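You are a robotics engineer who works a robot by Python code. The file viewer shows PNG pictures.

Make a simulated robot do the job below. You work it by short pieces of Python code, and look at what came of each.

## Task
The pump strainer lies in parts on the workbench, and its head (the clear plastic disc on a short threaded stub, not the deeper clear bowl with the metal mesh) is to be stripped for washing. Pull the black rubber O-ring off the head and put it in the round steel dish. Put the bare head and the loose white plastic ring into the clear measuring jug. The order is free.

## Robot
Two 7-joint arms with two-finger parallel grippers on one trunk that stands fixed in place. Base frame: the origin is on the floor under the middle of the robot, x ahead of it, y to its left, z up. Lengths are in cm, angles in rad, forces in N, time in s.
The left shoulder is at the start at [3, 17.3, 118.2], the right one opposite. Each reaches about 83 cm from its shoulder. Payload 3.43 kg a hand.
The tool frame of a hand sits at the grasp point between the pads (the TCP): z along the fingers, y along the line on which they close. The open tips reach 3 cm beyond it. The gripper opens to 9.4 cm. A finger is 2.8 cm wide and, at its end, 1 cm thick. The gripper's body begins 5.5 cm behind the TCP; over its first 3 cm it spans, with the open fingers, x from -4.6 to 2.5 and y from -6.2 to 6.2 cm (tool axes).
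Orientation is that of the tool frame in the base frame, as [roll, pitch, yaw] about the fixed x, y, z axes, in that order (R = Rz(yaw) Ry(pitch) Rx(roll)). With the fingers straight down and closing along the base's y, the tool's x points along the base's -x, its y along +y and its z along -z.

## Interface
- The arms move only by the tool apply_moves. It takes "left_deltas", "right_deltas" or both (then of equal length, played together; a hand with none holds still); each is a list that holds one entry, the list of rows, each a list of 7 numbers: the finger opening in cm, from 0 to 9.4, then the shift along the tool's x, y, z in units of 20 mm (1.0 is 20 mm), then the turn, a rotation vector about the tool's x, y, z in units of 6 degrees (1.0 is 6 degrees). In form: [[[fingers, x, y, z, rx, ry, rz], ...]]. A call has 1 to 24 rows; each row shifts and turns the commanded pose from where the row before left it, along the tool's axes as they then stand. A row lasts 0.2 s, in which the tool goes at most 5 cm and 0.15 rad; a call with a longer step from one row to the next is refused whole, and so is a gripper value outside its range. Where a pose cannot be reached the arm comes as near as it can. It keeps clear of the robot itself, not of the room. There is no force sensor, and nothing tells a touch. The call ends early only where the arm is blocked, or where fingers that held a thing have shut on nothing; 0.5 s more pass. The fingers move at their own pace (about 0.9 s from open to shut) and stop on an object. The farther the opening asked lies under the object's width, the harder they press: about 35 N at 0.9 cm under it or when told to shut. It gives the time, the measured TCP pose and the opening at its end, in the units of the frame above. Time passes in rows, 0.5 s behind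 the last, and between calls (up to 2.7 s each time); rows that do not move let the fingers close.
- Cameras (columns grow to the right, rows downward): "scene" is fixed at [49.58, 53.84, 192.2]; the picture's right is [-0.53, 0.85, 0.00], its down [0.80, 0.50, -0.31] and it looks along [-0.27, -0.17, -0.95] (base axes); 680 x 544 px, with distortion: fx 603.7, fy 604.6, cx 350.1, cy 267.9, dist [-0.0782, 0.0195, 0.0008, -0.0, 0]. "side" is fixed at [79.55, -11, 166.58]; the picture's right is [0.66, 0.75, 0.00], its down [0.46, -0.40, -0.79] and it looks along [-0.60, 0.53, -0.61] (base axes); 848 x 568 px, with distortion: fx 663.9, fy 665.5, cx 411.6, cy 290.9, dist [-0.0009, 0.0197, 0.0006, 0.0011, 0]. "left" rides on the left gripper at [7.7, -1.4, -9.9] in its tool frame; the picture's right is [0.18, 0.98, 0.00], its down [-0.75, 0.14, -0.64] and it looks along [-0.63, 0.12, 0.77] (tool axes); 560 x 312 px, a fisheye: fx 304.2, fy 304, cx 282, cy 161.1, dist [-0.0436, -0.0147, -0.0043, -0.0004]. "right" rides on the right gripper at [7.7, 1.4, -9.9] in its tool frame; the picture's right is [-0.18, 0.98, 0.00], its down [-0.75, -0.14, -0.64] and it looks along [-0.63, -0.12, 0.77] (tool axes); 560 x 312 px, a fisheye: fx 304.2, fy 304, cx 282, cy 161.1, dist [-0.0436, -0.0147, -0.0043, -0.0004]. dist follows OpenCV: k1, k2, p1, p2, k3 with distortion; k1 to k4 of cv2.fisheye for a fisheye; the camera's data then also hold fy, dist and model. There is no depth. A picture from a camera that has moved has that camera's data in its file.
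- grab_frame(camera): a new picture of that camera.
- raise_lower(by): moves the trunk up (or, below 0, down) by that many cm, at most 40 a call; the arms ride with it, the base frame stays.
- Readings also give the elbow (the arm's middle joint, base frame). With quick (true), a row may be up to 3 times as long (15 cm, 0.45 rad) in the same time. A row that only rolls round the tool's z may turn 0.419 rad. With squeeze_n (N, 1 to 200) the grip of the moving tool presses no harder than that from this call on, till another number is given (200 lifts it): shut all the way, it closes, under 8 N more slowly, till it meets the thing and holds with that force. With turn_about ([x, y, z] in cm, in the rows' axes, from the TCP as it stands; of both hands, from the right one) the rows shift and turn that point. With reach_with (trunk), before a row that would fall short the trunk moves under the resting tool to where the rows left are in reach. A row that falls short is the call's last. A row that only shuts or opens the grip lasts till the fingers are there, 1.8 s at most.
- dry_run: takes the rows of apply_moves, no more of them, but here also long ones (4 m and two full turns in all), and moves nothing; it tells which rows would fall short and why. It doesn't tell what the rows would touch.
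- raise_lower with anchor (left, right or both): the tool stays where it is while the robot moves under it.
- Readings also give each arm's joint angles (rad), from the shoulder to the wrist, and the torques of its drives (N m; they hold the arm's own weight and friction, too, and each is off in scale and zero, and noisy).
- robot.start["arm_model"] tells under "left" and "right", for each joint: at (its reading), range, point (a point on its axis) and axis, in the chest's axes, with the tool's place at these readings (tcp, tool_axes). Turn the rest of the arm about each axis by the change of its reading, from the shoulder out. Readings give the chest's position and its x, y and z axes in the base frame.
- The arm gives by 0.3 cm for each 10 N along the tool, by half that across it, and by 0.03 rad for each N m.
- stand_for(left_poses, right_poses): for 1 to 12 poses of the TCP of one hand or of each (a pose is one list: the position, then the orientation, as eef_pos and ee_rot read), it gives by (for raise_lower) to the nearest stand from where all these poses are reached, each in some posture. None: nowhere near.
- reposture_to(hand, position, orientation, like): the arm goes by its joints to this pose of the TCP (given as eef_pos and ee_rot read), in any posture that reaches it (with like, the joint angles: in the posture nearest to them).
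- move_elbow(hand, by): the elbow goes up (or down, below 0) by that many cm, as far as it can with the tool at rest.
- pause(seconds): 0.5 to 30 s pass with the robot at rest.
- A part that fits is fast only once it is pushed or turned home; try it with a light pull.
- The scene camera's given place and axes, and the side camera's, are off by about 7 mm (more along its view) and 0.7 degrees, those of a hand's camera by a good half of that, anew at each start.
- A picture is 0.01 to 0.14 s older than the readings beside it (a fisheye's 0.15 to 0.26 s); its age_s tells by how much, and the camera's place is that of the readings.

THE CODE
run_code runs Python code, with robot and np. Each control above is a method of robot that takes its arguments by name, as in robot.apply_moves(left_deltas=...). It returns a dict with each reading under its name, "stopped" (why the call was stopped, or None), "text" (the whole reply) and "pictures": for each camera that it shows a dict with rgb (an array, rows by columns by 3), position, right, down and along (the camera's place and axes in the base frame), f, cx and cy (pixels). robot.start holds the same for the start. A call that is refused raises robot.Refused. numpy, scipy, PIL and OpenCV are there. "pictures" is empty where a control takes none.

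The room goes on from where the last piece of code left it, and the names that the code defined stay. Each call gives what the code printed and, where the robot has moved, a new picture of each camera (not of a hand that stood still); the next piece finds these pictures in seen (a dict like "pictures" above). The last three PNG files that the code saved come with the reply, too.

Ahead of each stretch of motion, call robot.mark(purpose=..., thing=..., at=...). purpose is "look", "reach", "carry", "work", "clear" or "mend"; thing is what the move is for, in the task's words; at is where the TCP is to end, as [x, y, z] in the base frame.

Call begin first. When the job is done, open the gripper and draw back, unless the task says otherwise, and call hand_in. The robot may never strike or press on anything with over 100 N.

Request:
begin()

```text
The code runs in /workdir/runs/start0.
time: 0.0
left_eef_pos: [26.89, 40.42, 129.9]
left_ee_rot: [-3.141, -0.001, -3.14]
left_width: 9.4
left_joint angles: [0.421, -0.211, 0.002, 1.707, -0.319, 1.503, -0.419]
left_joint torques: [-1.42, -5.8, 2.6, -4.7, -0.03, -0.03, -0.02]
left_elbow: [0.18, 27.07, 149.12]
right_eef_pos: [42.92, 2.23, 135.84]
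right_ee_rot: [-3.141, -0.001, -3.141]
right_width: 9.39
right_joint angles: [-0.74, 0.604, -0.145, 0.939, -0.208, 1.805, 0.585]
right_joint torques: [-4.26, -18.26, 1.87, -5.66, 0.15, 0.03, -0.07]
right_elbow: [19.2, -12.88, 146.26]
trunk travel left (down, up): [-29.9, 11.1]
chest position: [0.08, -0.02, 118.29]
chest axes: [[1.0, 0.0, 0.0], [0.0, 1.0, 0.0], [0.0, 0.0, 1.0]]
at 0 s; pictures: scene, right, left, side
```

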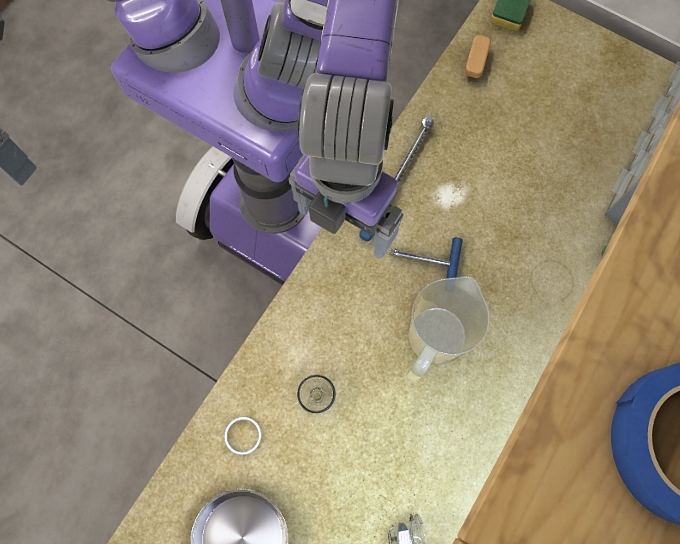

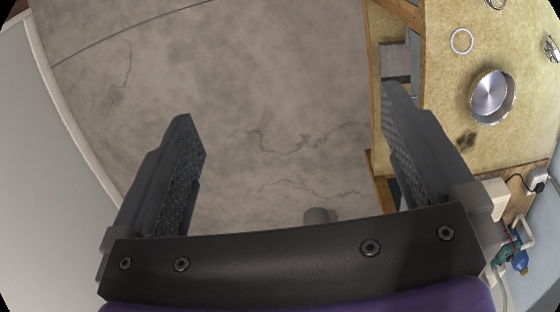

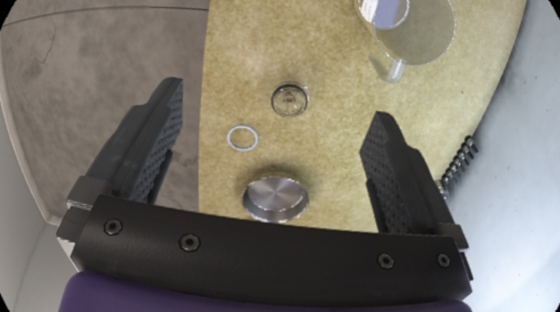

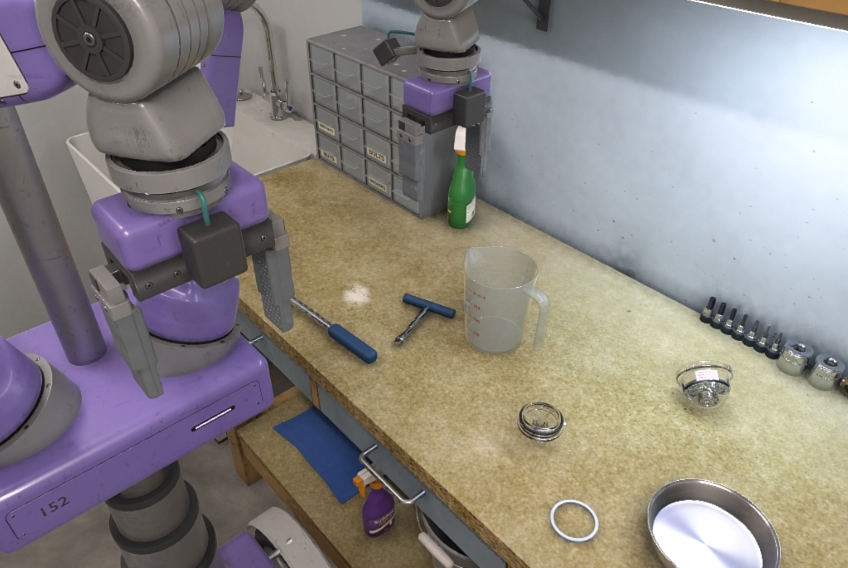

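```python
import cv2, numpy as np
from PIL import Image
from scipy.spatial.transform import Rotation as Rot
S=robot.start
print(S.keys())
for k,v in S['pictures'].items():
    print(k,{a:(b if a!='rgb' else b.shape) for a,b in v.items()})
print(S['arm_model'])
def crop(p,x0,y0,x1,y1,s,name):
    im=Image.fromarray(np.asarray(p['rgb']).astype(np.uint8)).crop((x0,y0,x1,y1)).resize(((x1-x0)*s,(y1-y0)*s),Image.BICUBIC); im.save(name)
P=S['pictures']
crop(P['side'],490,380,590,470,10,'a.png')
crop(P['scene'],275,355,355,435,10,'b.png')
crop(P['left'],250,70,330,130,10,'c.png')
```

```text
dict_keys(['stopped', 'text', 'time', 'left_eef_pos', 'left_ee_rot', 'left_width', 'left_joint angles', 'left_joint torques', 'left_elbow', 'right_eef_pos', 'right_ee_rot', 'right_width', 'right_joint angles', 'right_joint torques', 'right_elbow', 'trunk travel left (down, up)', 'chest position', 'chest axes', 'pictures', 'arm_model'])
scene {'position': array([ 49.58,  53.84, 192.2 ]), 'right': array([-0.5306,  0.8476,  0.    ]), 'down': array([ 0.8045,  0.5036, -0.3148]), 'along': array([-0.2668, -0.167 , -0.9492]), 'f': 603.7, 'cx': 350.1, 'cy': 267.9, 'fy': 604.6, 'dist': array([-0.0782,  0.0195,  0.0008, -0.    ,  0.    ]), 'model': 'radial', 'age_s': 0.054, 'rgb': (544, 680, 3)}
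right {'position': array([ 35.14,   3.5 , 145.87]), 'right': array([ 1.840e-01,  9.829e-01, -2.000e-04]), 'down': array([ 0.7534, -0.1409,  0.6423]), 'along': array([ 0.6313, -0.1183, -0.7665]), 'f': 304.2, 'cx': 282.0, 'cy': 161.1, 'fy': 304.0, 'dist': array([-0.0436, -0.0147, -0.0043, -0.0004]), 'model': 'fisheye', 'age_s': 0.18, 'rgb': (312, 560, 3)}
left {'position': array([ 19.11,  38.9 , 139.85]), 'right': array([-0.1854,  0.9826,  0.0019]), 'down': array([0.7528, 0.1408, 0.6431]), 'along': array([ 0.6316,  0.1207, -0.7659]), 'f': 304.2, 'cx': 282.0, 'cy': 161.1, 'fy': 304.0, 'dist': array([-0.0436, -0.0147, -0.0043, -0.0004]), 'model': 'fisheye', 'age_s': 0.16, 'rgb': (312, 560, 3)}
side {'position': array([ 79.55, -11.  , 166.58]), 'right': array([0.6606, 0.7508, 0.    ]), 'down': array([ 0.4557, -0.4009, -0.7948]), 'along': array([-0.5967,  0.525 , -0.6069]), 'f': 663.9, 'cx': 411.6, 'cy': 290.9, 'fy': 665.5, 'dist': array([-0.0009,  0.0197,  0.0006,  0.0011,  0.    ]), 'model': 'radial', 'age_s': 0.095, 'rgb': (568, 848, 3)}
{'left': {'at': [0.4201, -0.21171, 0.00192, 1.70658, -0.31905, 1.5029, -0.41958], 'range': [[-2.25147, 2.25147], [-1.46608, 2.05949], [-2.56563, 2.56563], [0.03491, 2.56563], [-2.86234, 2.86234], [-2.00713, 2.00713], [-3.00197, 3.00197]], 'point': [[3.0, 11.92, -14.85], [3.0, 17.34, 0.0], [1.14, 19.81, 9.17], [-0.01, 27.14, 30.78], [8.42, 32.12, 33.49], [26.86, 40.34, 32.12], [26.86, 40.34, 25.12]], 'axis': [[0.0, 0.3429, 0.9394], [-0.4079, 0.8577, -0.3131], [0.1918, -0.2548, -0.9478], [-0.4062, 0.8585, -0.313], [-0.9112, -0.4064, 0.0677], [-0.4073, 0.9133, 0.0], [-0.0001, 0.0, 1.0]], 'slides': [False, False, False, False, False, False, False], 'tcp': [26.86, 40.34, 11.62], 'tool_axes': [[-1.0, 0.0, -0.0001], [0.0, 1.0, 0.0001], [0.0001, 0.0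, -1.0]]}, 'right': {'at': [-0.73985, 0.60319, -0.14451, 0.93881, -0.20804, 1.8045, 0.58434], 'range': [[-2.25147, 2.25147], [-1.46608, 2.05949], [-2.56563, 2.56563], [0.03491, 2.56563], [-2.86234, 2.86234], [-2.00713, 2.00713], [-3.00197, 3.00197]], 'point': [[3.0, -11.92, -14.85], [3.0, -17.34, 0.0], [7.05, -16.6, 8.75], [18.99, -12.7, 27.84], [26.45, -8.65, 33.42], [42.87, 2.21, 38.11], [42.87, 2.21, 31.11]], 'axis': [[0.0, 0.3429, -0.9394], [-0.6742, 0.6938, 0.2533], [0.419, 0.0769, 0.9047], [-0.5796, 0.7897, 0.2013], [0.8115, 0.5366, 0.2316], [-0.5516, 0.8341, 0.0003], [-0.0002, 0.0002, -1.0]], 'slides': [False, False, False, False, False, False, False], 'tcp': [42.87, 2.21, 17.61], 'tool_axes': [[-1.0, 0.0, 0.0002], [0.0, 1.0, 0.0002], [-0.0002, 0.0002, -1.0]]}}
at 0 s; pictures: a.png, b.png, c.png
```

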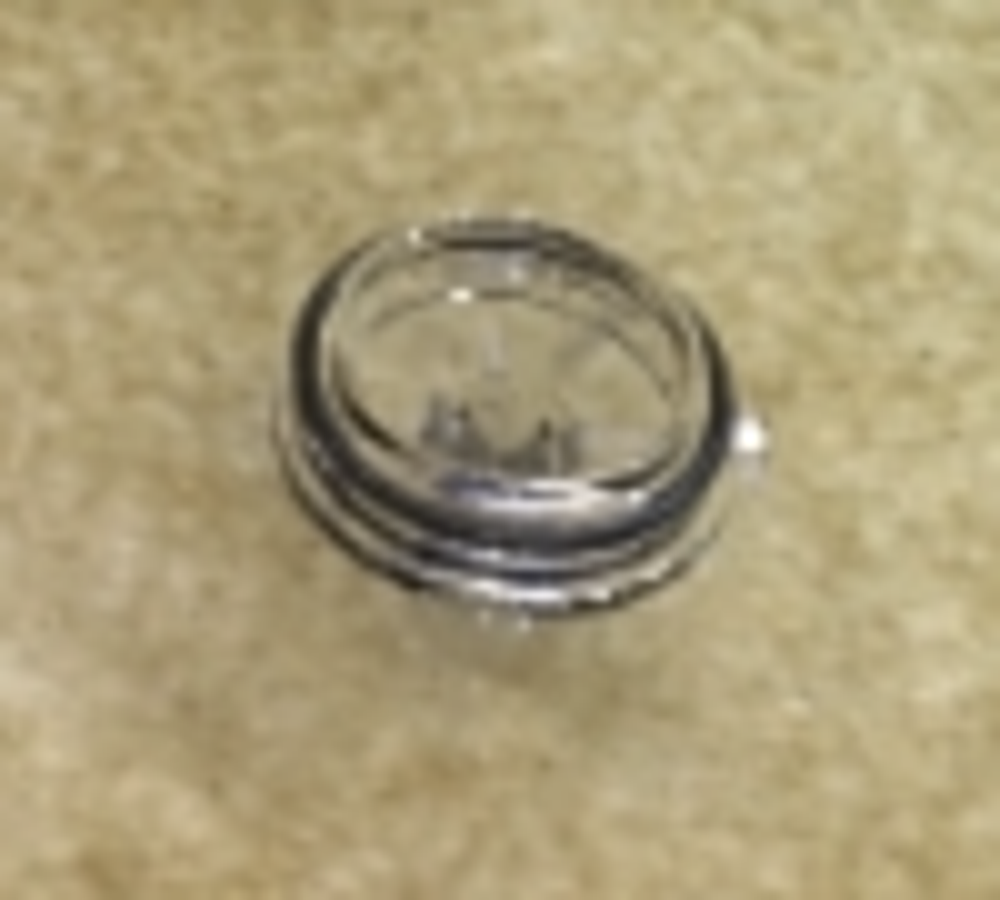

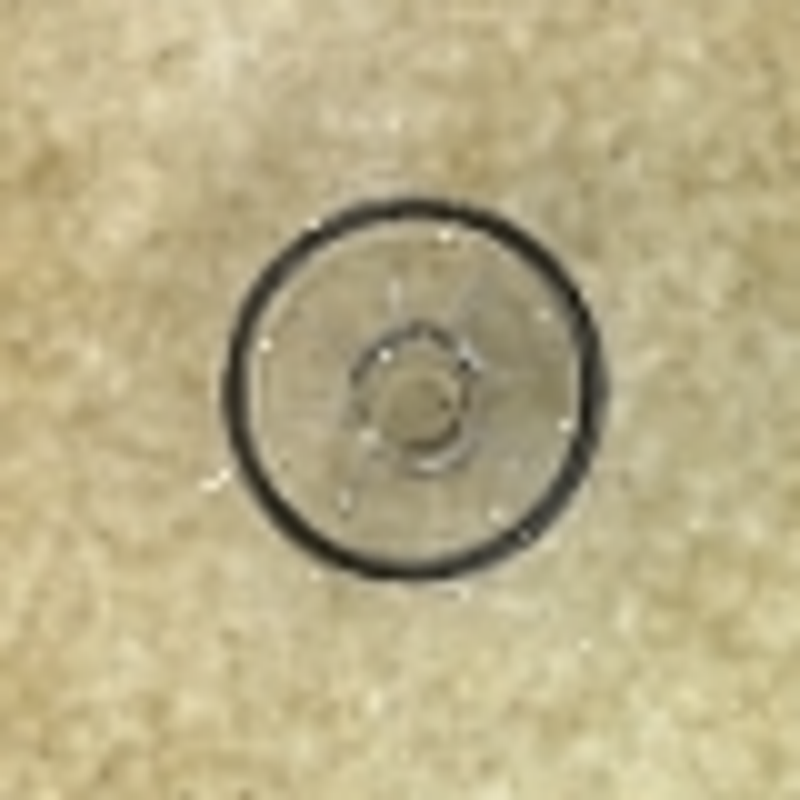

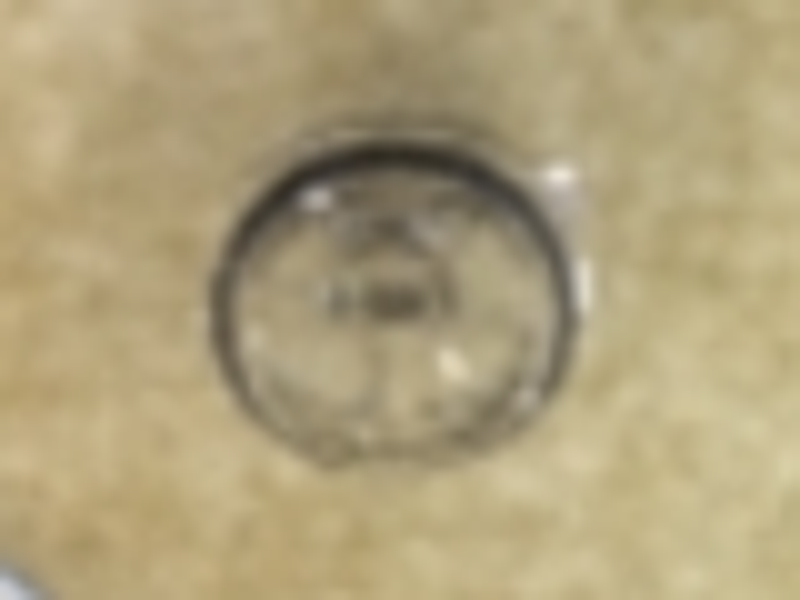

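```python
def ray(p,u,v):
    K=np.array([[p['f'],0,p['cx']],[0,p['fy'],p['cy']],[0,0,1.]])
    pt=np.array([[[u,v]]],float)
    if p['model']=='fisheye': n=cv2.fisheye.undistortPoints(pt,K,np.array(p['dist'],float))[0,0]
    else: n=cv2.undistortPoints(pt,K,np.array(p['dist'],float))[0,0]
    d=n[0]*np.array(p['right'])+n[1]*np.array(p['down'])+np.array(p['along'])
    return np.array(p['position'],float),d/np.linalg.norm(d)
def proj(p,X):
    X=np.atleast_2d(np.array(X,float))-np.array(p['position'])
    c=np.stack([X@np.array(p['right']),X@np.array(p['down']),X@np.array(p['along'])],1)
    K=np.array([[p['f'],0,p['cx']],[0,p['fy'],p['cy']],[0,0,1.]])
    if p['model']=='fisheye': r=cv2.fisheye.projectPoints(c.reshape(-1,1,3),np.zeros(3),np.zeros(3),K,np.array(p['dist'],float))[0]
    else: r=cv2.projectPoints(c.reshape(-1,1,3),np.zeros(3),np.zeros(3),K,np.array(p['dist'],float))[0]
    return r.reshape(-1,2)
def tri(obs):
    A=np.zeros((3,3));b=np.zeros(3);rs=[]
    for p,u,v in obs:
        o,d=ray(p,u,v);M=np.eye(3)-np.outer(d,d);A+=M;b+=M@o;rs.append((o,d))
    X=np.linalg.solve(A,b)
    return X,[round(float(np.linalg.norm(np.cross(X-o,d))),2) for o,d in rs]
def onz(p,u,v,z):
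    o,d=ray(p,u,v);return o+d*(z-o[2])/d[2]
np.set_printoptions(precision=2,suppress=True)
print('oring',tri([(P['scene'],316,393.5),(P['side'],540.8,419.5),(P['left'],289,99.5)]))
print('oring',tri([(P['scene'],316,393.5),(P['side'],540.8,419.5)]))
print('white',tri([(P['scene'],242.5,435.5),(P['side'],574,521),(P['left'],242,138),(P['right'],461.5,41)]))
print('white',tri([(P['scene'],242.5,435.5),(P['side'],574,521)]))
crop(P['side'],440,230,848,568,3,'a.png')
crop(P['scene'],170,250,510,544,3,'b.png')
crop(P['left'],200,0,480,240,4,'c.png')
```

```text
oring (array([43.18, 44.23, 95.1 ]), [0.94, 0.83, 0.63])
oring (array([43.67, 43.73, 96.16]), [0.69, 0.69])
white (array([55.03, 37.39, 91.4 ]), [0.94, 0.82, 0.42, 0.42])
white (array([55.37, 36.89, 92.08]), [0.72, 0.72])
at 0 s; pictures: a.png, b.png, c.png
```

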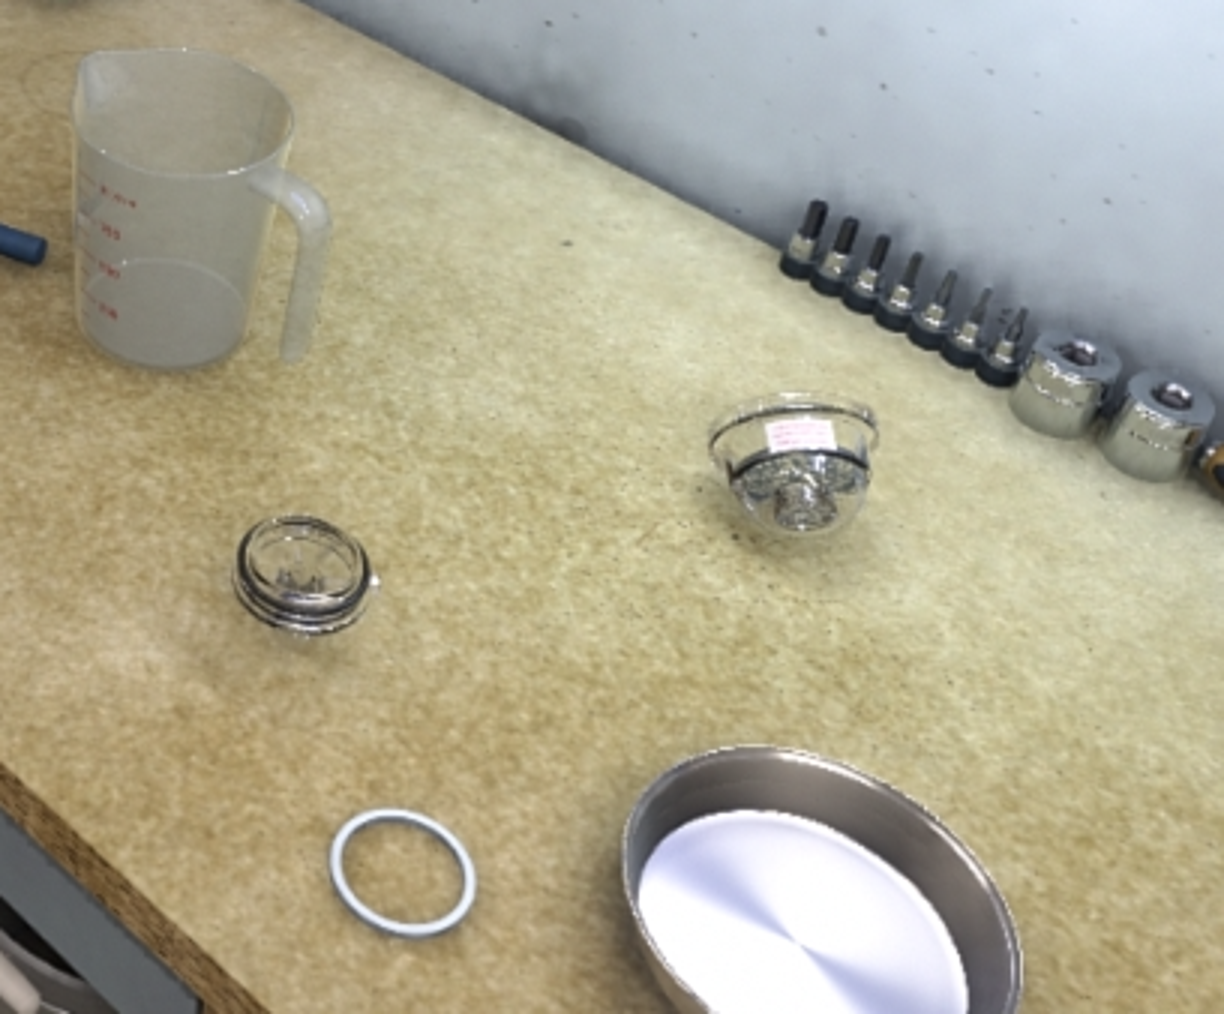

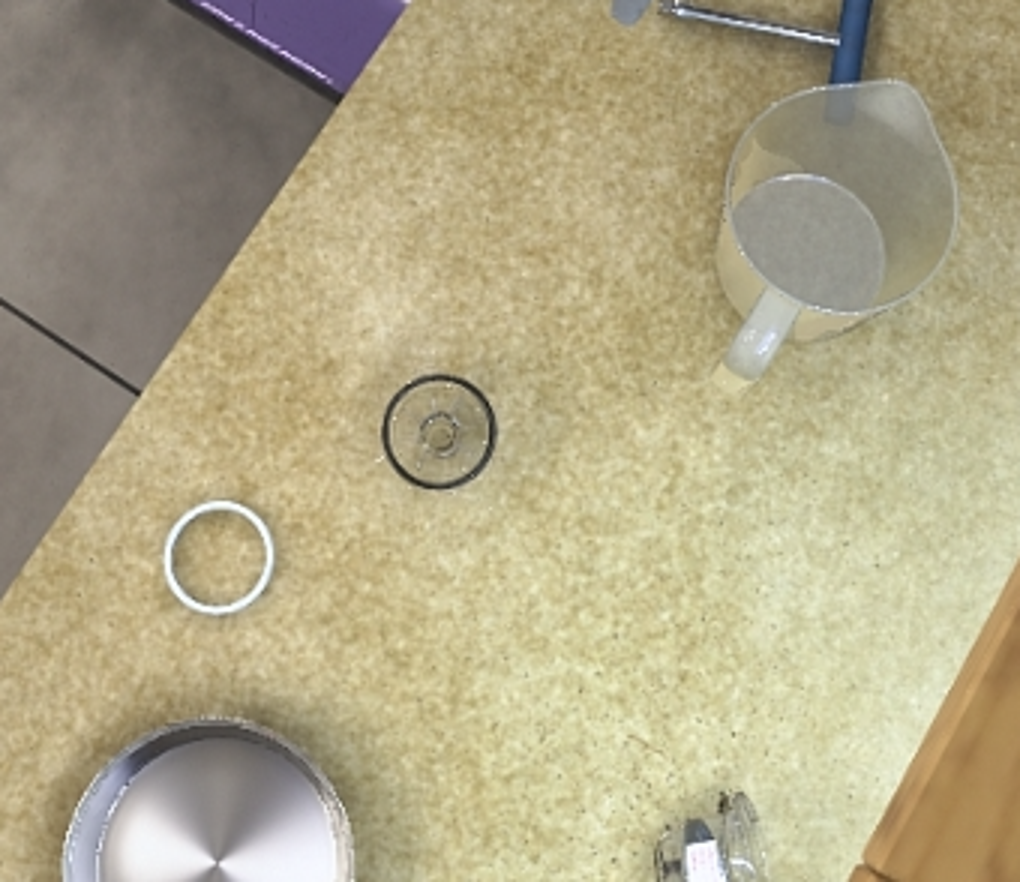

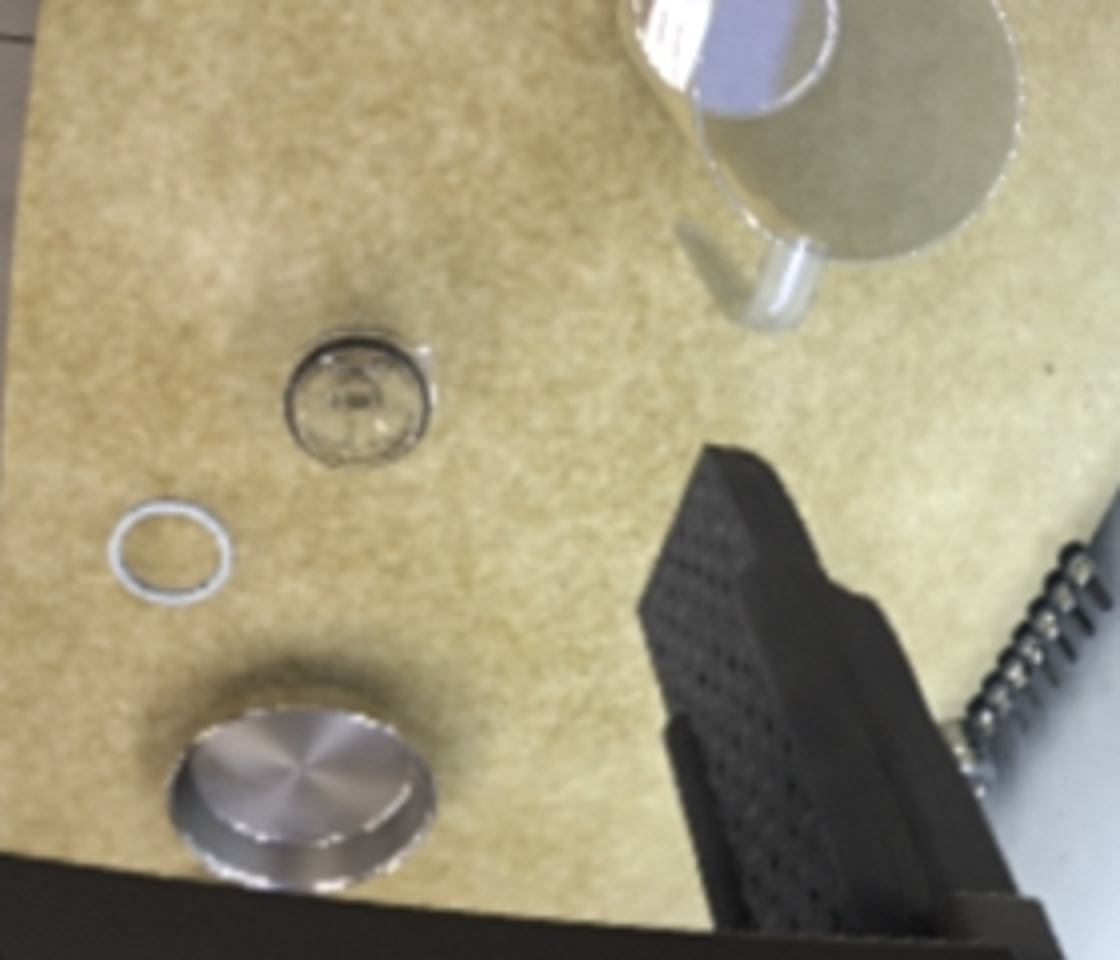

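```python
def rect(p,z,x0=0,x1=90,y0=20,y1=90,s=10):
    xs=np.arange(x0,x1,1/s);ys=np.arange(y1,y0,-1/s)
    X,Y=np.meshgrid(xs,ys)
    pts=np.stack([X.ravel(),Y.ravel(),np.full(X.size,z)],1)
    uv=proj(p,pts).reshape(X.shape+(2,)).astype(np.float32)
    return cv2.remap(np.asarray(p['rgb']).astype(np.uint8),uv[...,0],uv[...,1],cv2.INTER_CUBIC)
for n,k in zip('abc',['scene','side','left']):
    im=rect(P[k],91).copy()
    for x in range(0,90,10): cv2.line(im,(x*10,0),(x*10,700),(255,0,0),1); cv2.putText(im,str(x),(x*10+2,12),0,0.4,(255,0,0))
    for y in range(20,90,10): cv2.line(im,(0,(90-y)*10),(900,(90-y)*10),(255,0,0),1); cv2.putText(im,str(y),(2,(90-y)*10-2),0,0.4,(255,0,0))
    Image.fromarray(im).save(n+'.png')
```

```text
at 0 s; pictures: a.png, b.png, c.png
```

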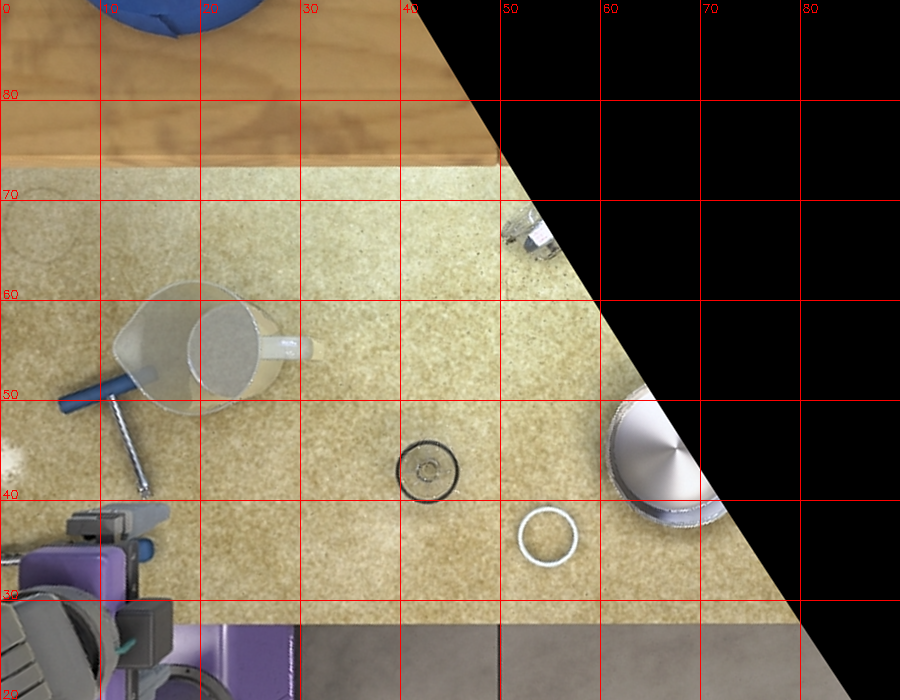

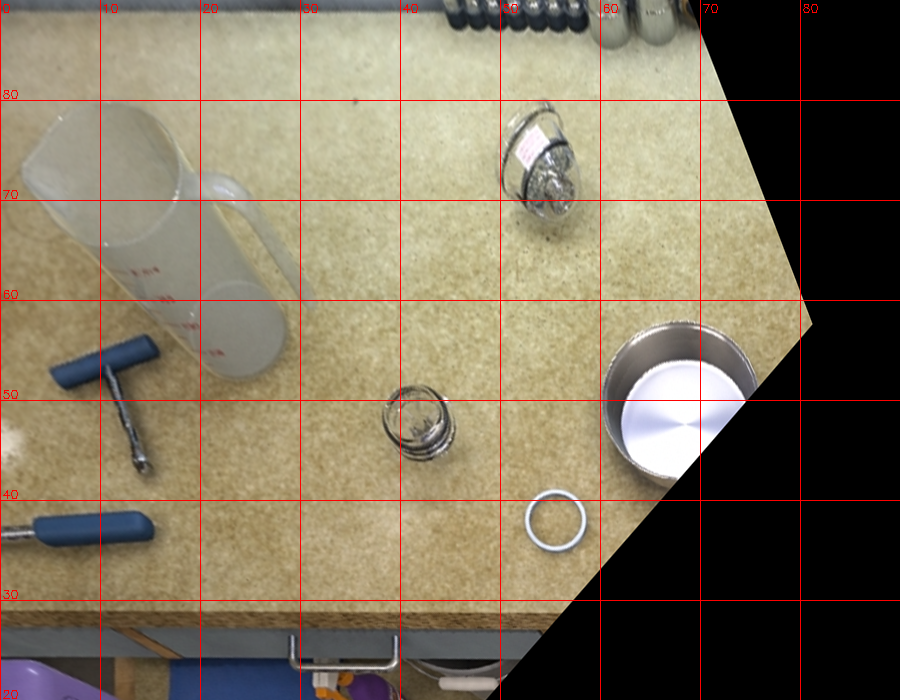

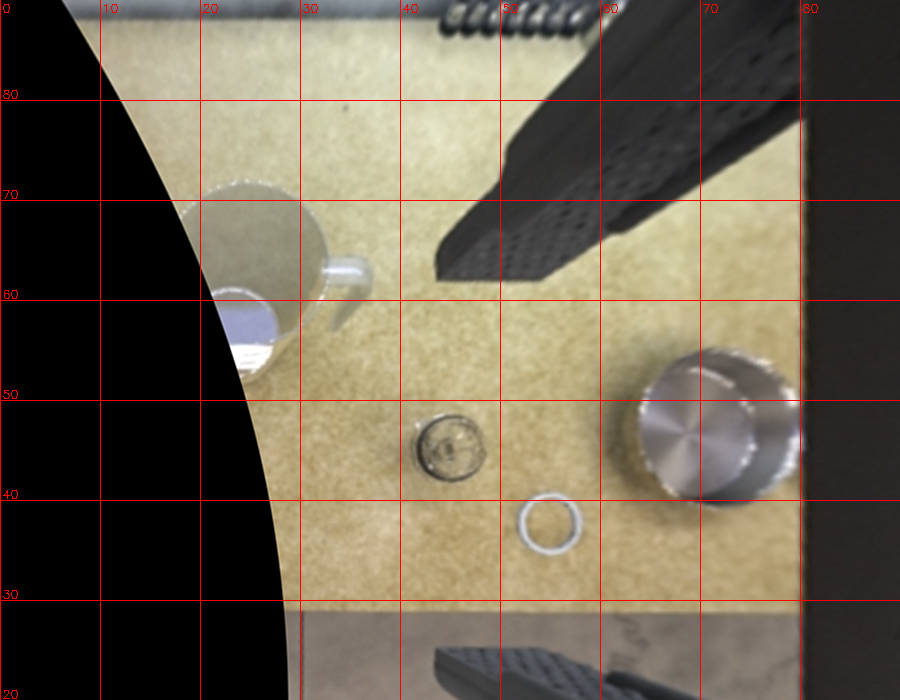

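```python
from scipy.optimize import least_squares
def gray(im): 
    g=cv2.cvtColor(im,cv2.COLOR_RGB2GRAY).astype(np.float32); return g
def benchmask(im):
    h=cv2.cvtColor(cv2.GaussianBlur(im,(0,0),2),cv2.COLOR_RGB2HSV)
    return (h[...,0]>14)&(h[...,0]<40)&(h[...,1]>35)&(h[...,2]>90)
def matches(pa,pb,z,box=(10,75,29,72),s=10,win=30,sr=30,step=40,sig=2.0,thr=0.6,excl=()):
    x0,x1,y0,y1=box
    A=rect(pa,z,x0,x1,y0,y1,s);B=rect(pb,z,x0,x1,y0,y1,s)
    ma,mb=benchmask(A),benchmask(B)
    f=lambda I:(lambda g:cv2.GaussianBlur(g,(0,0),sig)-cv2.GaussianBlur(g,(0,0),sig*4))(I[...,2].astype(np.float32)+I[...,1])
    a,b=f(A),f(B);out=[]
    for r in range(win,a.shape[0]-win,step):
        for c in range(win,a.shape[1]-win,step):
            X=x0+c/s;Y=y1-r/s
            if any(np.hypot(X-e[0],Y-e[1])<e[2] for e in excl): continue
            if ma[max(r-win-8,0):r+win+8,max(c-win-8,0):c+win+8].mean()<0.999: continue
            r0,c0=max(r-win-sr,0),max(c-win-sr,0)
            res=cv2.matchTemplate(b[r0:r+win+sr,c0:c+win+sr],a[r-win:r+win,c-win:c+win],cv2.TM_CCOEFF_NORMED)
            i,j=np.unravel_index(res.argmax(),res.shape)
            if res[i,j]<thr or i in(0,res.shape[0]-1) or j in (0,res.shape[1]-1): continue
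            di=0.5*(res[i-1,j]-res[i+1,j])/(res[i-1,j]-2*res[i,j]+res[i+1,j]);dj=0.5*(res[i,j-1]-res[i,j+1])/(res[i,j-1]-2*res[i,j]+res[i,j+1])
            rb,cb=r0+i+di+win,c0+j+dj+win
            if mb[max(int(rb)-win-5,0):int(rb)+win+5,max(int(cb)-win-5,0):int(cb)+win+5].mean()<0.999: continue
            out.append((proj(pa,[X,Y,z])[0],proj(pb,[x0+cb/s,y1-rb/s,z])[0],res[i,j],(X,Y),((cb-c)/s,-(rb-r)/s)))
    return out
for a,b in [('scene','side'),('scene','left'),('side','left')]:
    m=matches(P[a],P[b],91,excl=[(43,45,8),(22,57,12)])
    print(a,b,len(m))
    for q in m[::3]: print('  ',q[3],np.round(q[4],2),round(float(q[2]),2))
crop(P['left'],0,0,560,312,3,'a.png')
crop(P['side'],60,150,330,420,4,'b.png')
crop(P['side'],360,0,520,230,5,'c.png')
```

```text
scene side 43
   (33.0, 65.0) [0.68 2.1 ] 0.97
   (45.0, 65.0) [0.95 2.03] 0.95
   (45.0, 61.0) [0.92 1.92] 0.97
   (41.0, 57.0) [0.8  1.84] 0.97
   (53.0, 57.0) [1.06 1.78] 0.97
   (45.0, 53.0) [0.88 1.73] 0.96
   (33.0, 49.0) [0.62 1.68] 0.97
   (25.0, 45.0) [0.42 1.65] 0.97
   (53.0, 45.0) [0.97 1.48] 0.98
   (29.0, 41.0) [0.49 1.55] 0.97
   (25.0, 37.0) [0.39 1.5 ] 0.98
   (37.0, 37.0) [0.61 1.42] 0.98
   (21.0, 33.0) [0.31 1.44] 0.97
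   (33.0, 33.0) [0.51 1.38] 0.98
   (45.0, 33.0) [0.72 1.3 ] 0.98
scene left 25
   (41.0, 57.0) [-0.18  1.49] 0.94
   (53.0, 57.0) [0.03 1.36] 0.64
   (45.0, 53.0) [-0.12  1.44] 0.96
   (57.0, 53.0) [0.04 1.38] 0.92
   (33.0, 45.0) [-0.28  1.42] 0.97
   (33.0, 37.0) [-0.3   1.37] 0.98
   (45.0, 37.0) [2.24 2.18] 0.61
   (41.0, 33.0) [-0.24  1.31] 0.97
   (69.0, 33.0) [0.11 1.19] 0.89
side left 25
   (37.0, 69.0) [-0.95 -0.49] 0.94
   (37.0, 57.0) [-0.92 -0.37] 0.73
   (49.0, 57.0) [-1.03 -0.3 ] 0.96
   (49.0, 53.0) [-1.02 -0.25] 0.95
   (53.0, 49.0) [-1.02 -0.19] 0.95
   (33.0, 41.0) [-0.85 -0.12] 0.97
   (41.0, 37.0) [-0.91 -0.04] 0.97
   (37.0, 33.0) [-0.85  0.  ] 0.96
   (49.0, 33.0) [-0.95  0.02] 0.95
at 0 s; pictures: a.png, b.png, c.png
```

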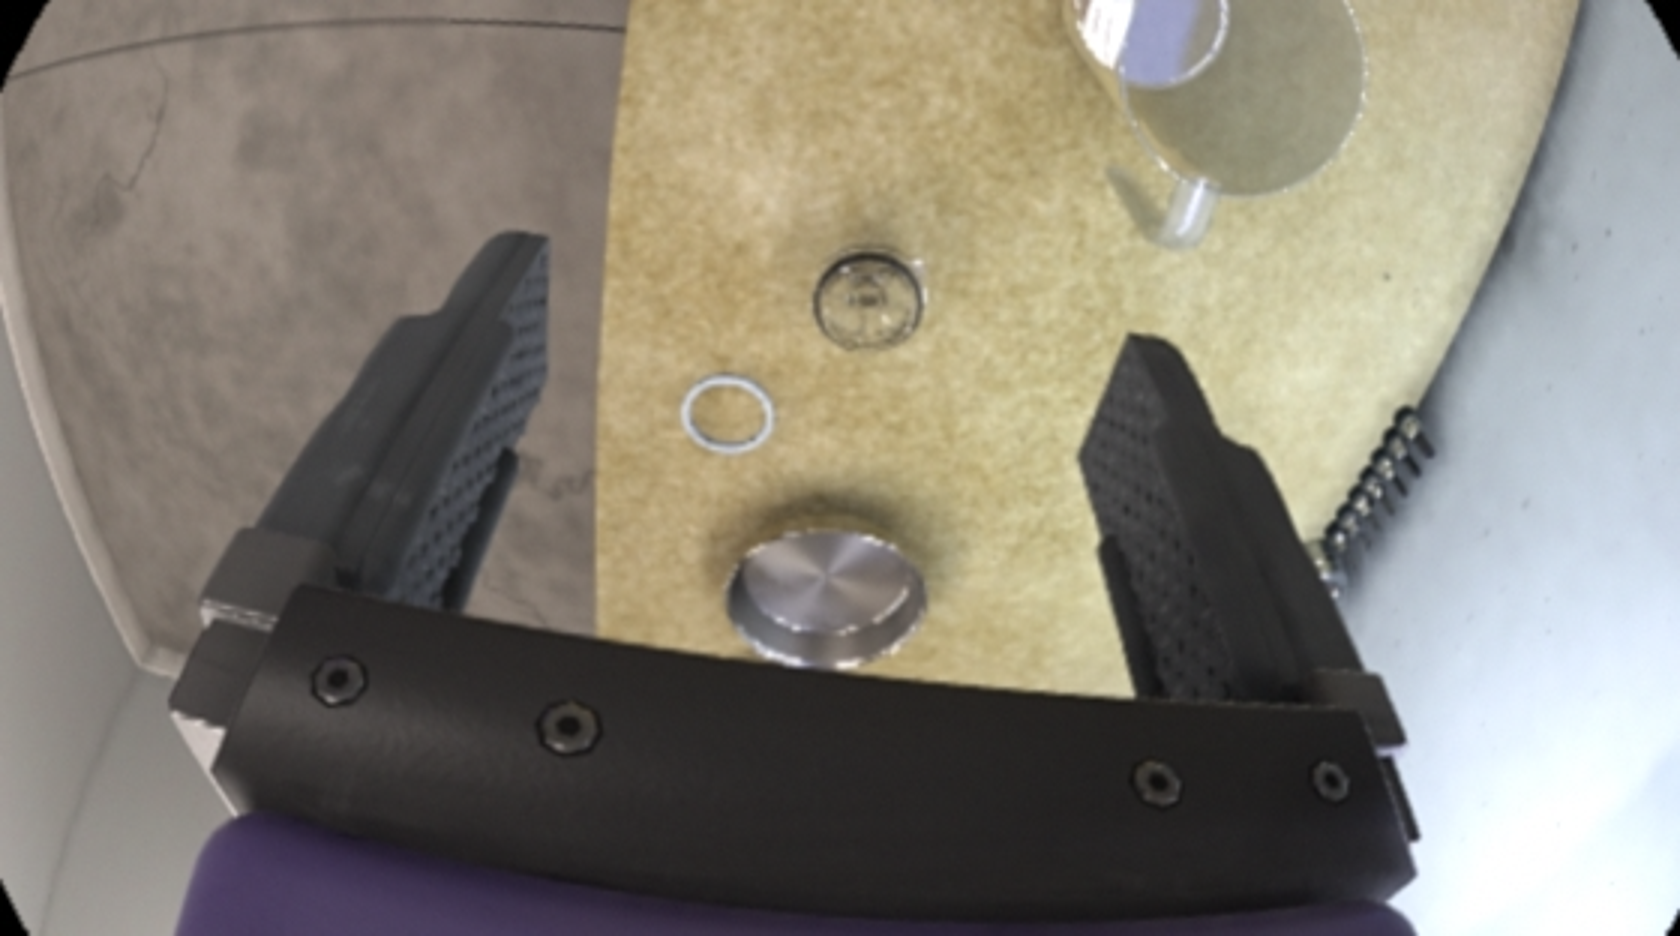

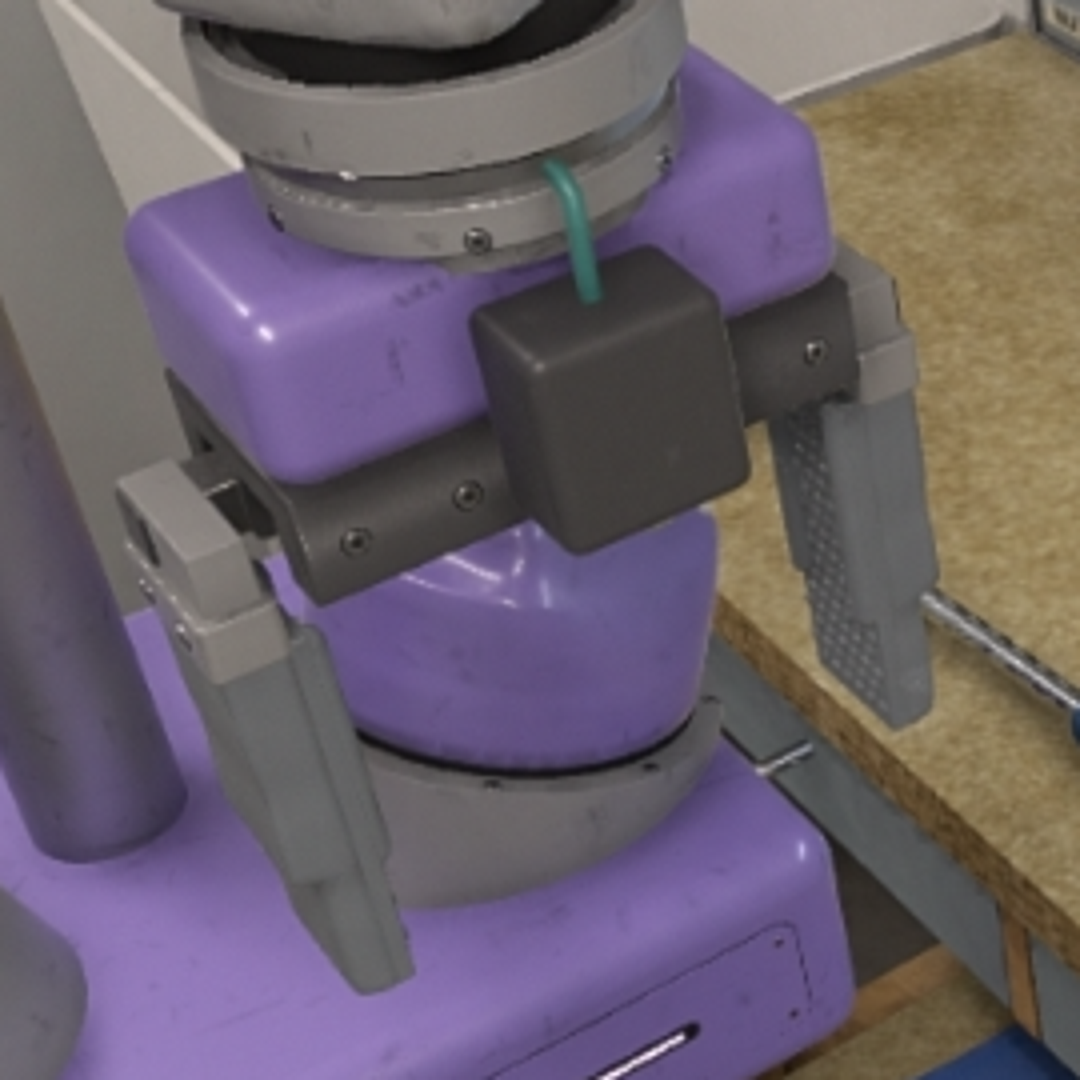

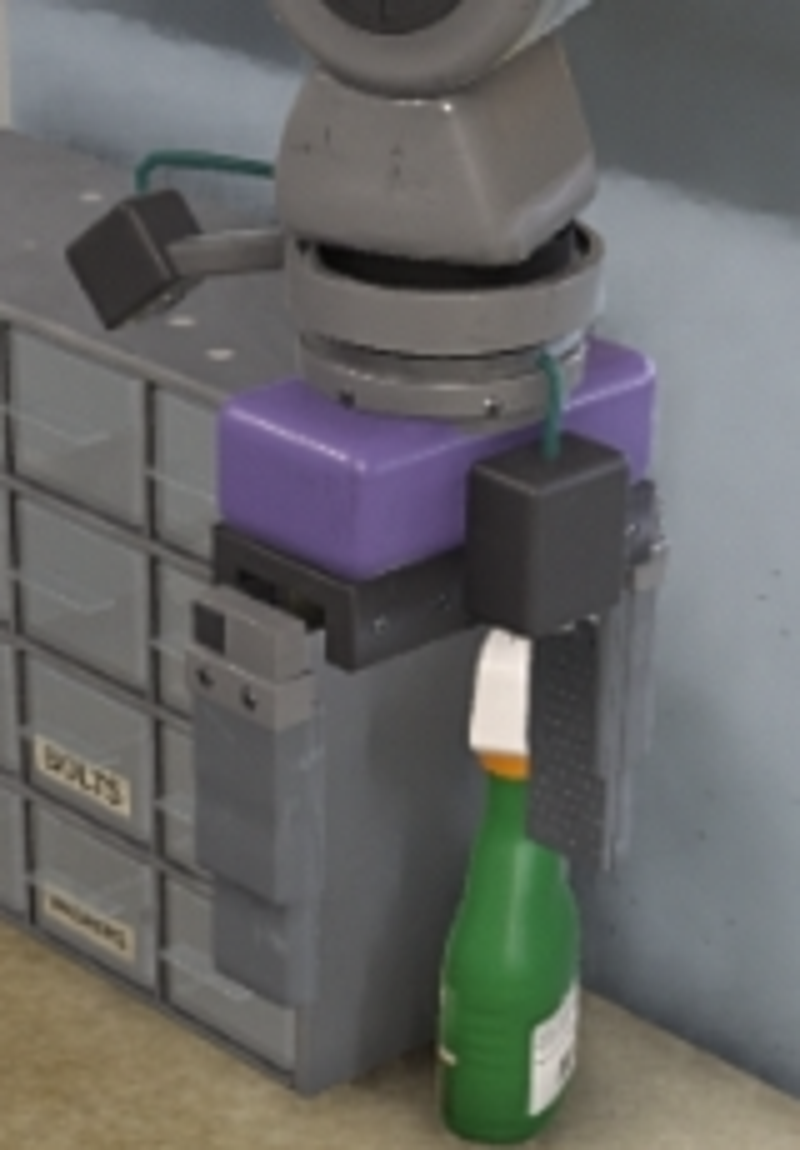

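```python
from scipy.spatial.transform import Slerp
from scipy.ndimage import gaussian_filter1d
state=dict(S)
def pose(h,st=None):
    st=st or state
    return np.array(st[h+'_eef_pos'],float),Rot.from_euler('xyz',st[h+'_ee_rot']).as_matrix()
def Rz(d): return Rot.from_euler('z',d,degrees=True).as_matrix()
def Ry(d): return Rot.from_euler('y',d,degrees=True).as_matrix()
def down(psi,tilt=0): # tilt>0: fingers lean towards heading psi
    return Rz(psi)@Ry(-tilt)@np.diag([-1.,1,-1])
def plan(h,wps,g,v=4.0,w=0.13,n=None,start=None,blend=0.06,gspan=(0,1)):
    p0,R0=start if start is not None else pose(h)
    ps=[p0]+[np.array(a[0],float) for a in wps];Rs=[R0]+[a[1] for a in wps]
    seg=[max(np.linalg.norm(ps[i+1]-ps[i])/v,Rot.from_matrix(Rs[i].T@Rs[i+1]).magnitude()/w,1e-3) for i in range(len(wps))]
    t=np.r_[0,np.cumsum(seg)];T=t[-1];t=t/T
    u=np.linspace(0,1,401)
    Pp=np.stack([np.interp(u,t,[p[k] for p in ps]) for k in range(3)],1)
    if len(wps)>1 and blend>0:
        ext=np.r_[2*Pp[0]-Pp[:0:-1],Pp,2*Pp[-1]-Pp[-2::-1]]
        Pp=gaussian_filter1d(ext,blend*400,axis=0)[400:801]
    sl=Slerp(t,Rot.from_matrix(Rs))
    def prof(n):
        k=np.arange(n);s=np.minimum(1,np.minimum((k+1)/2.5,(n-k)/3.0));return s
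    if n is None:
        n=1
        while prof(n).sum()<T: n+=1
    s=np.cumsum(prof(n));s=np.clip(s/s[-1],0,1)
    g0,g1=(g if isinstance(g,tuple) else (g,g))
    rows=[];pp,RR=p0,R0
    for k in range(n):
        p=np.array([np.interp(s[k],u,Pp[:,j]) for j in range(3)]);R=sl(s[k]).as_matrix()
        a=np.clip((s[k]-gspan[0])/(gspan[1]-gspan[0]),0,1)
        rows.append([float(g0+(g1-g0)*a)]+[float(x) for x in RR.T@(p-pp)/2]+[float(x) for x in Rot.from_matrix(RR.T@R).as_rotvec()/np.radians(6)])
        pp,RR=p,R
    return rows
def show(r):
    for h in('left','right'):
        if h+'_eef_pos' in r: print(h,r[h+'_eef_pos'],np.array(r[h+'_ee_rot']).round(3).tolist(),'w',r[h+'_width'],'q',np.array(r[h+'_joint angles']),'tq',np.array(r[h+'_joint torques']),'elb',r[h+'_elbow'])
    print('t',r['time'],'stopped',r['stopped'],'chest',r.get('chest position'))
def go(L=None,R=None,**kw):
    a={}
    if L is not None:a['left_deltas']=[L]
    if R is not None:a['right_deltas']=[R]
    r=robot.apply_moves(**a,**kw);state.update(r);show(r);return r
def dry(L=None,R=None):
    a={}
    if L is not None:a['left_deltas']=[L]
    if R is not None:a['right_deltas']=[R]
    print(robot.dry_run(**a)['text'])
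shots=[]
def snap(cam):
    p=robot.grab_frame(camera=cam)['pictures'][cam];p=dict(p);p['cam']=cam
    if cam in('left','right'): p['pose']=pose(cam);p['w']=state[cam+'_width']
    shots.append(p);return p
for k in P:
    p=dict(P[k]);p['cam']=k
    if k in('left','right'): p['pose']=pose(k);p['w']=9.4
    P[k]=p
rows=plan('left',[([41,40,109],down(30)),([55,37.8,100],down(50)),([55,37.8,94.2],down(50))],9.4)
print(len(rows));dry(rows)
# jug, dish
print('jug bottom',tri([(P['scene'],439,336),(P['side'],495,334)]))
print('spout',tri([(P['scene'],470,277.5),(P['side'],468.5,248)]))
print('handle root',tri([(P['scene'],431,348.5),(P['side'],528.5,285),(P['left'],398,60)]))
```

```text
14
every row is in reach
jug bottom (array([24.39, 55.64, 92.45]), [0.62, 0.62])
spout (array([ 17.89,  54.95, 106.94]), [0.48, 0.48])
handle root (array([ 29.35,  55.78, 105.13]), [0.7, 1.01, 0.71])
at 0 s; pictures: scene, side
```

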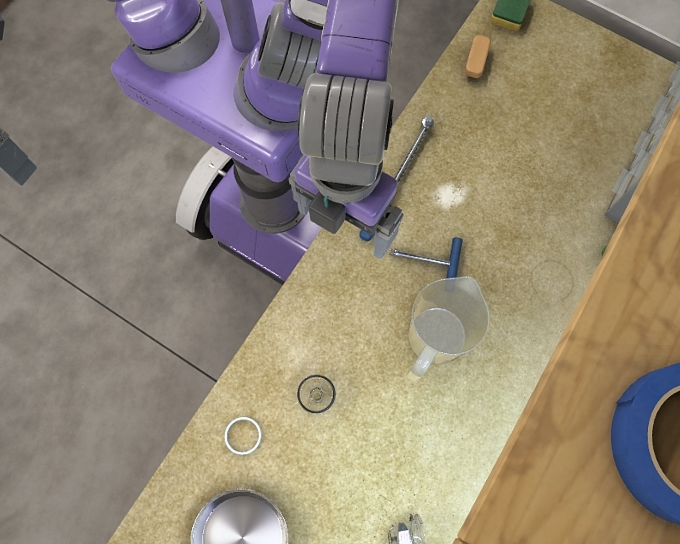

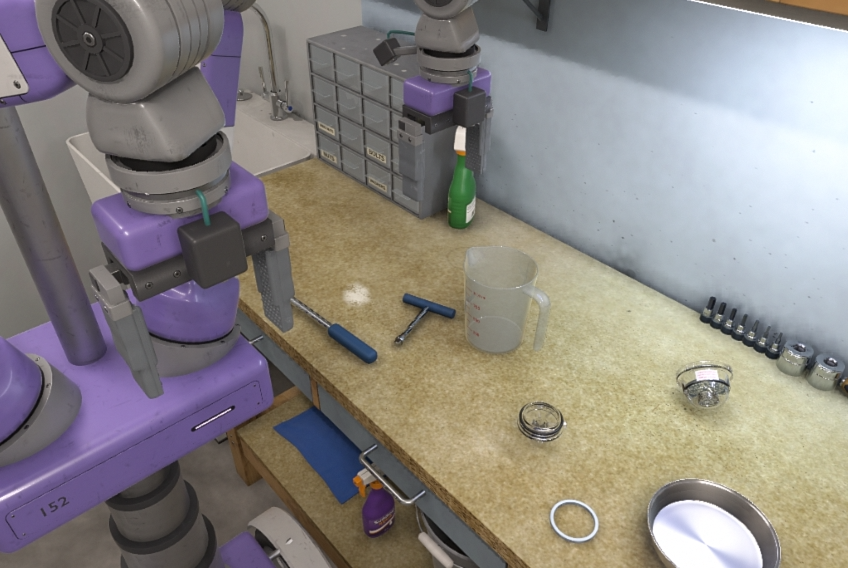

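```python
def avg(cam,n=6):
    ps=[robot.grab_frame(camera=cam)['pictures'][cam] for _ in range(n)]
    p=dict(ps[-1]);p['rgb']=np.mean([np.asarray(q['rgb'],float) for q in ps],0).round().astype(np.uint8);p['cam']=cam
    if cam in('left','right'): p['pose']=pose(cam);p['w']=state[cam+'_width']
    return p
robot.mark(purpose='reach',thing='loose white plastic ring',at=[55,37.8,94.2])
go(plan('left',[([43,39.5,109],down(30))],9.4))
L1=snap('left');S1=snap('side');C1=snap('scene')
crop(L1,0,0,560,312,3,'a.png')
u,v=proj(L1,[43,44.5,94.5])[0].astype(int)
crop(L1,u-55,max(v-55,0),u+55,v+55,9,'b.png')
```

```text
left [43.05, 39.34, 108.89] [-3.14, 0.004, -2.623] w 9.4 q [ 0.38  0.38 -0.02  1.66 -0.38  0.99  0.31] tq [ -2.88 -13.37   2.56  -4.15  -0.03  -0.06  -0.08] elb [17.18, 32.4, 143.22]
right [42.93, 2.23, 135.84] [-3.141, -0.001, -3.141] w 9.39 q [-0.74  0.6  -0.14  0.94 -0.21  1.8   0.58] tq [ -4.   -17.4    2.18  -6.     0.26  -0.02  -0.08] elb [19.2, -12.88, 146.26]
t 2.3 stopped None chest [0.09, -0.02, 118.29]
at 2 s; pictures: scene, left, side, a.png, b.png
```

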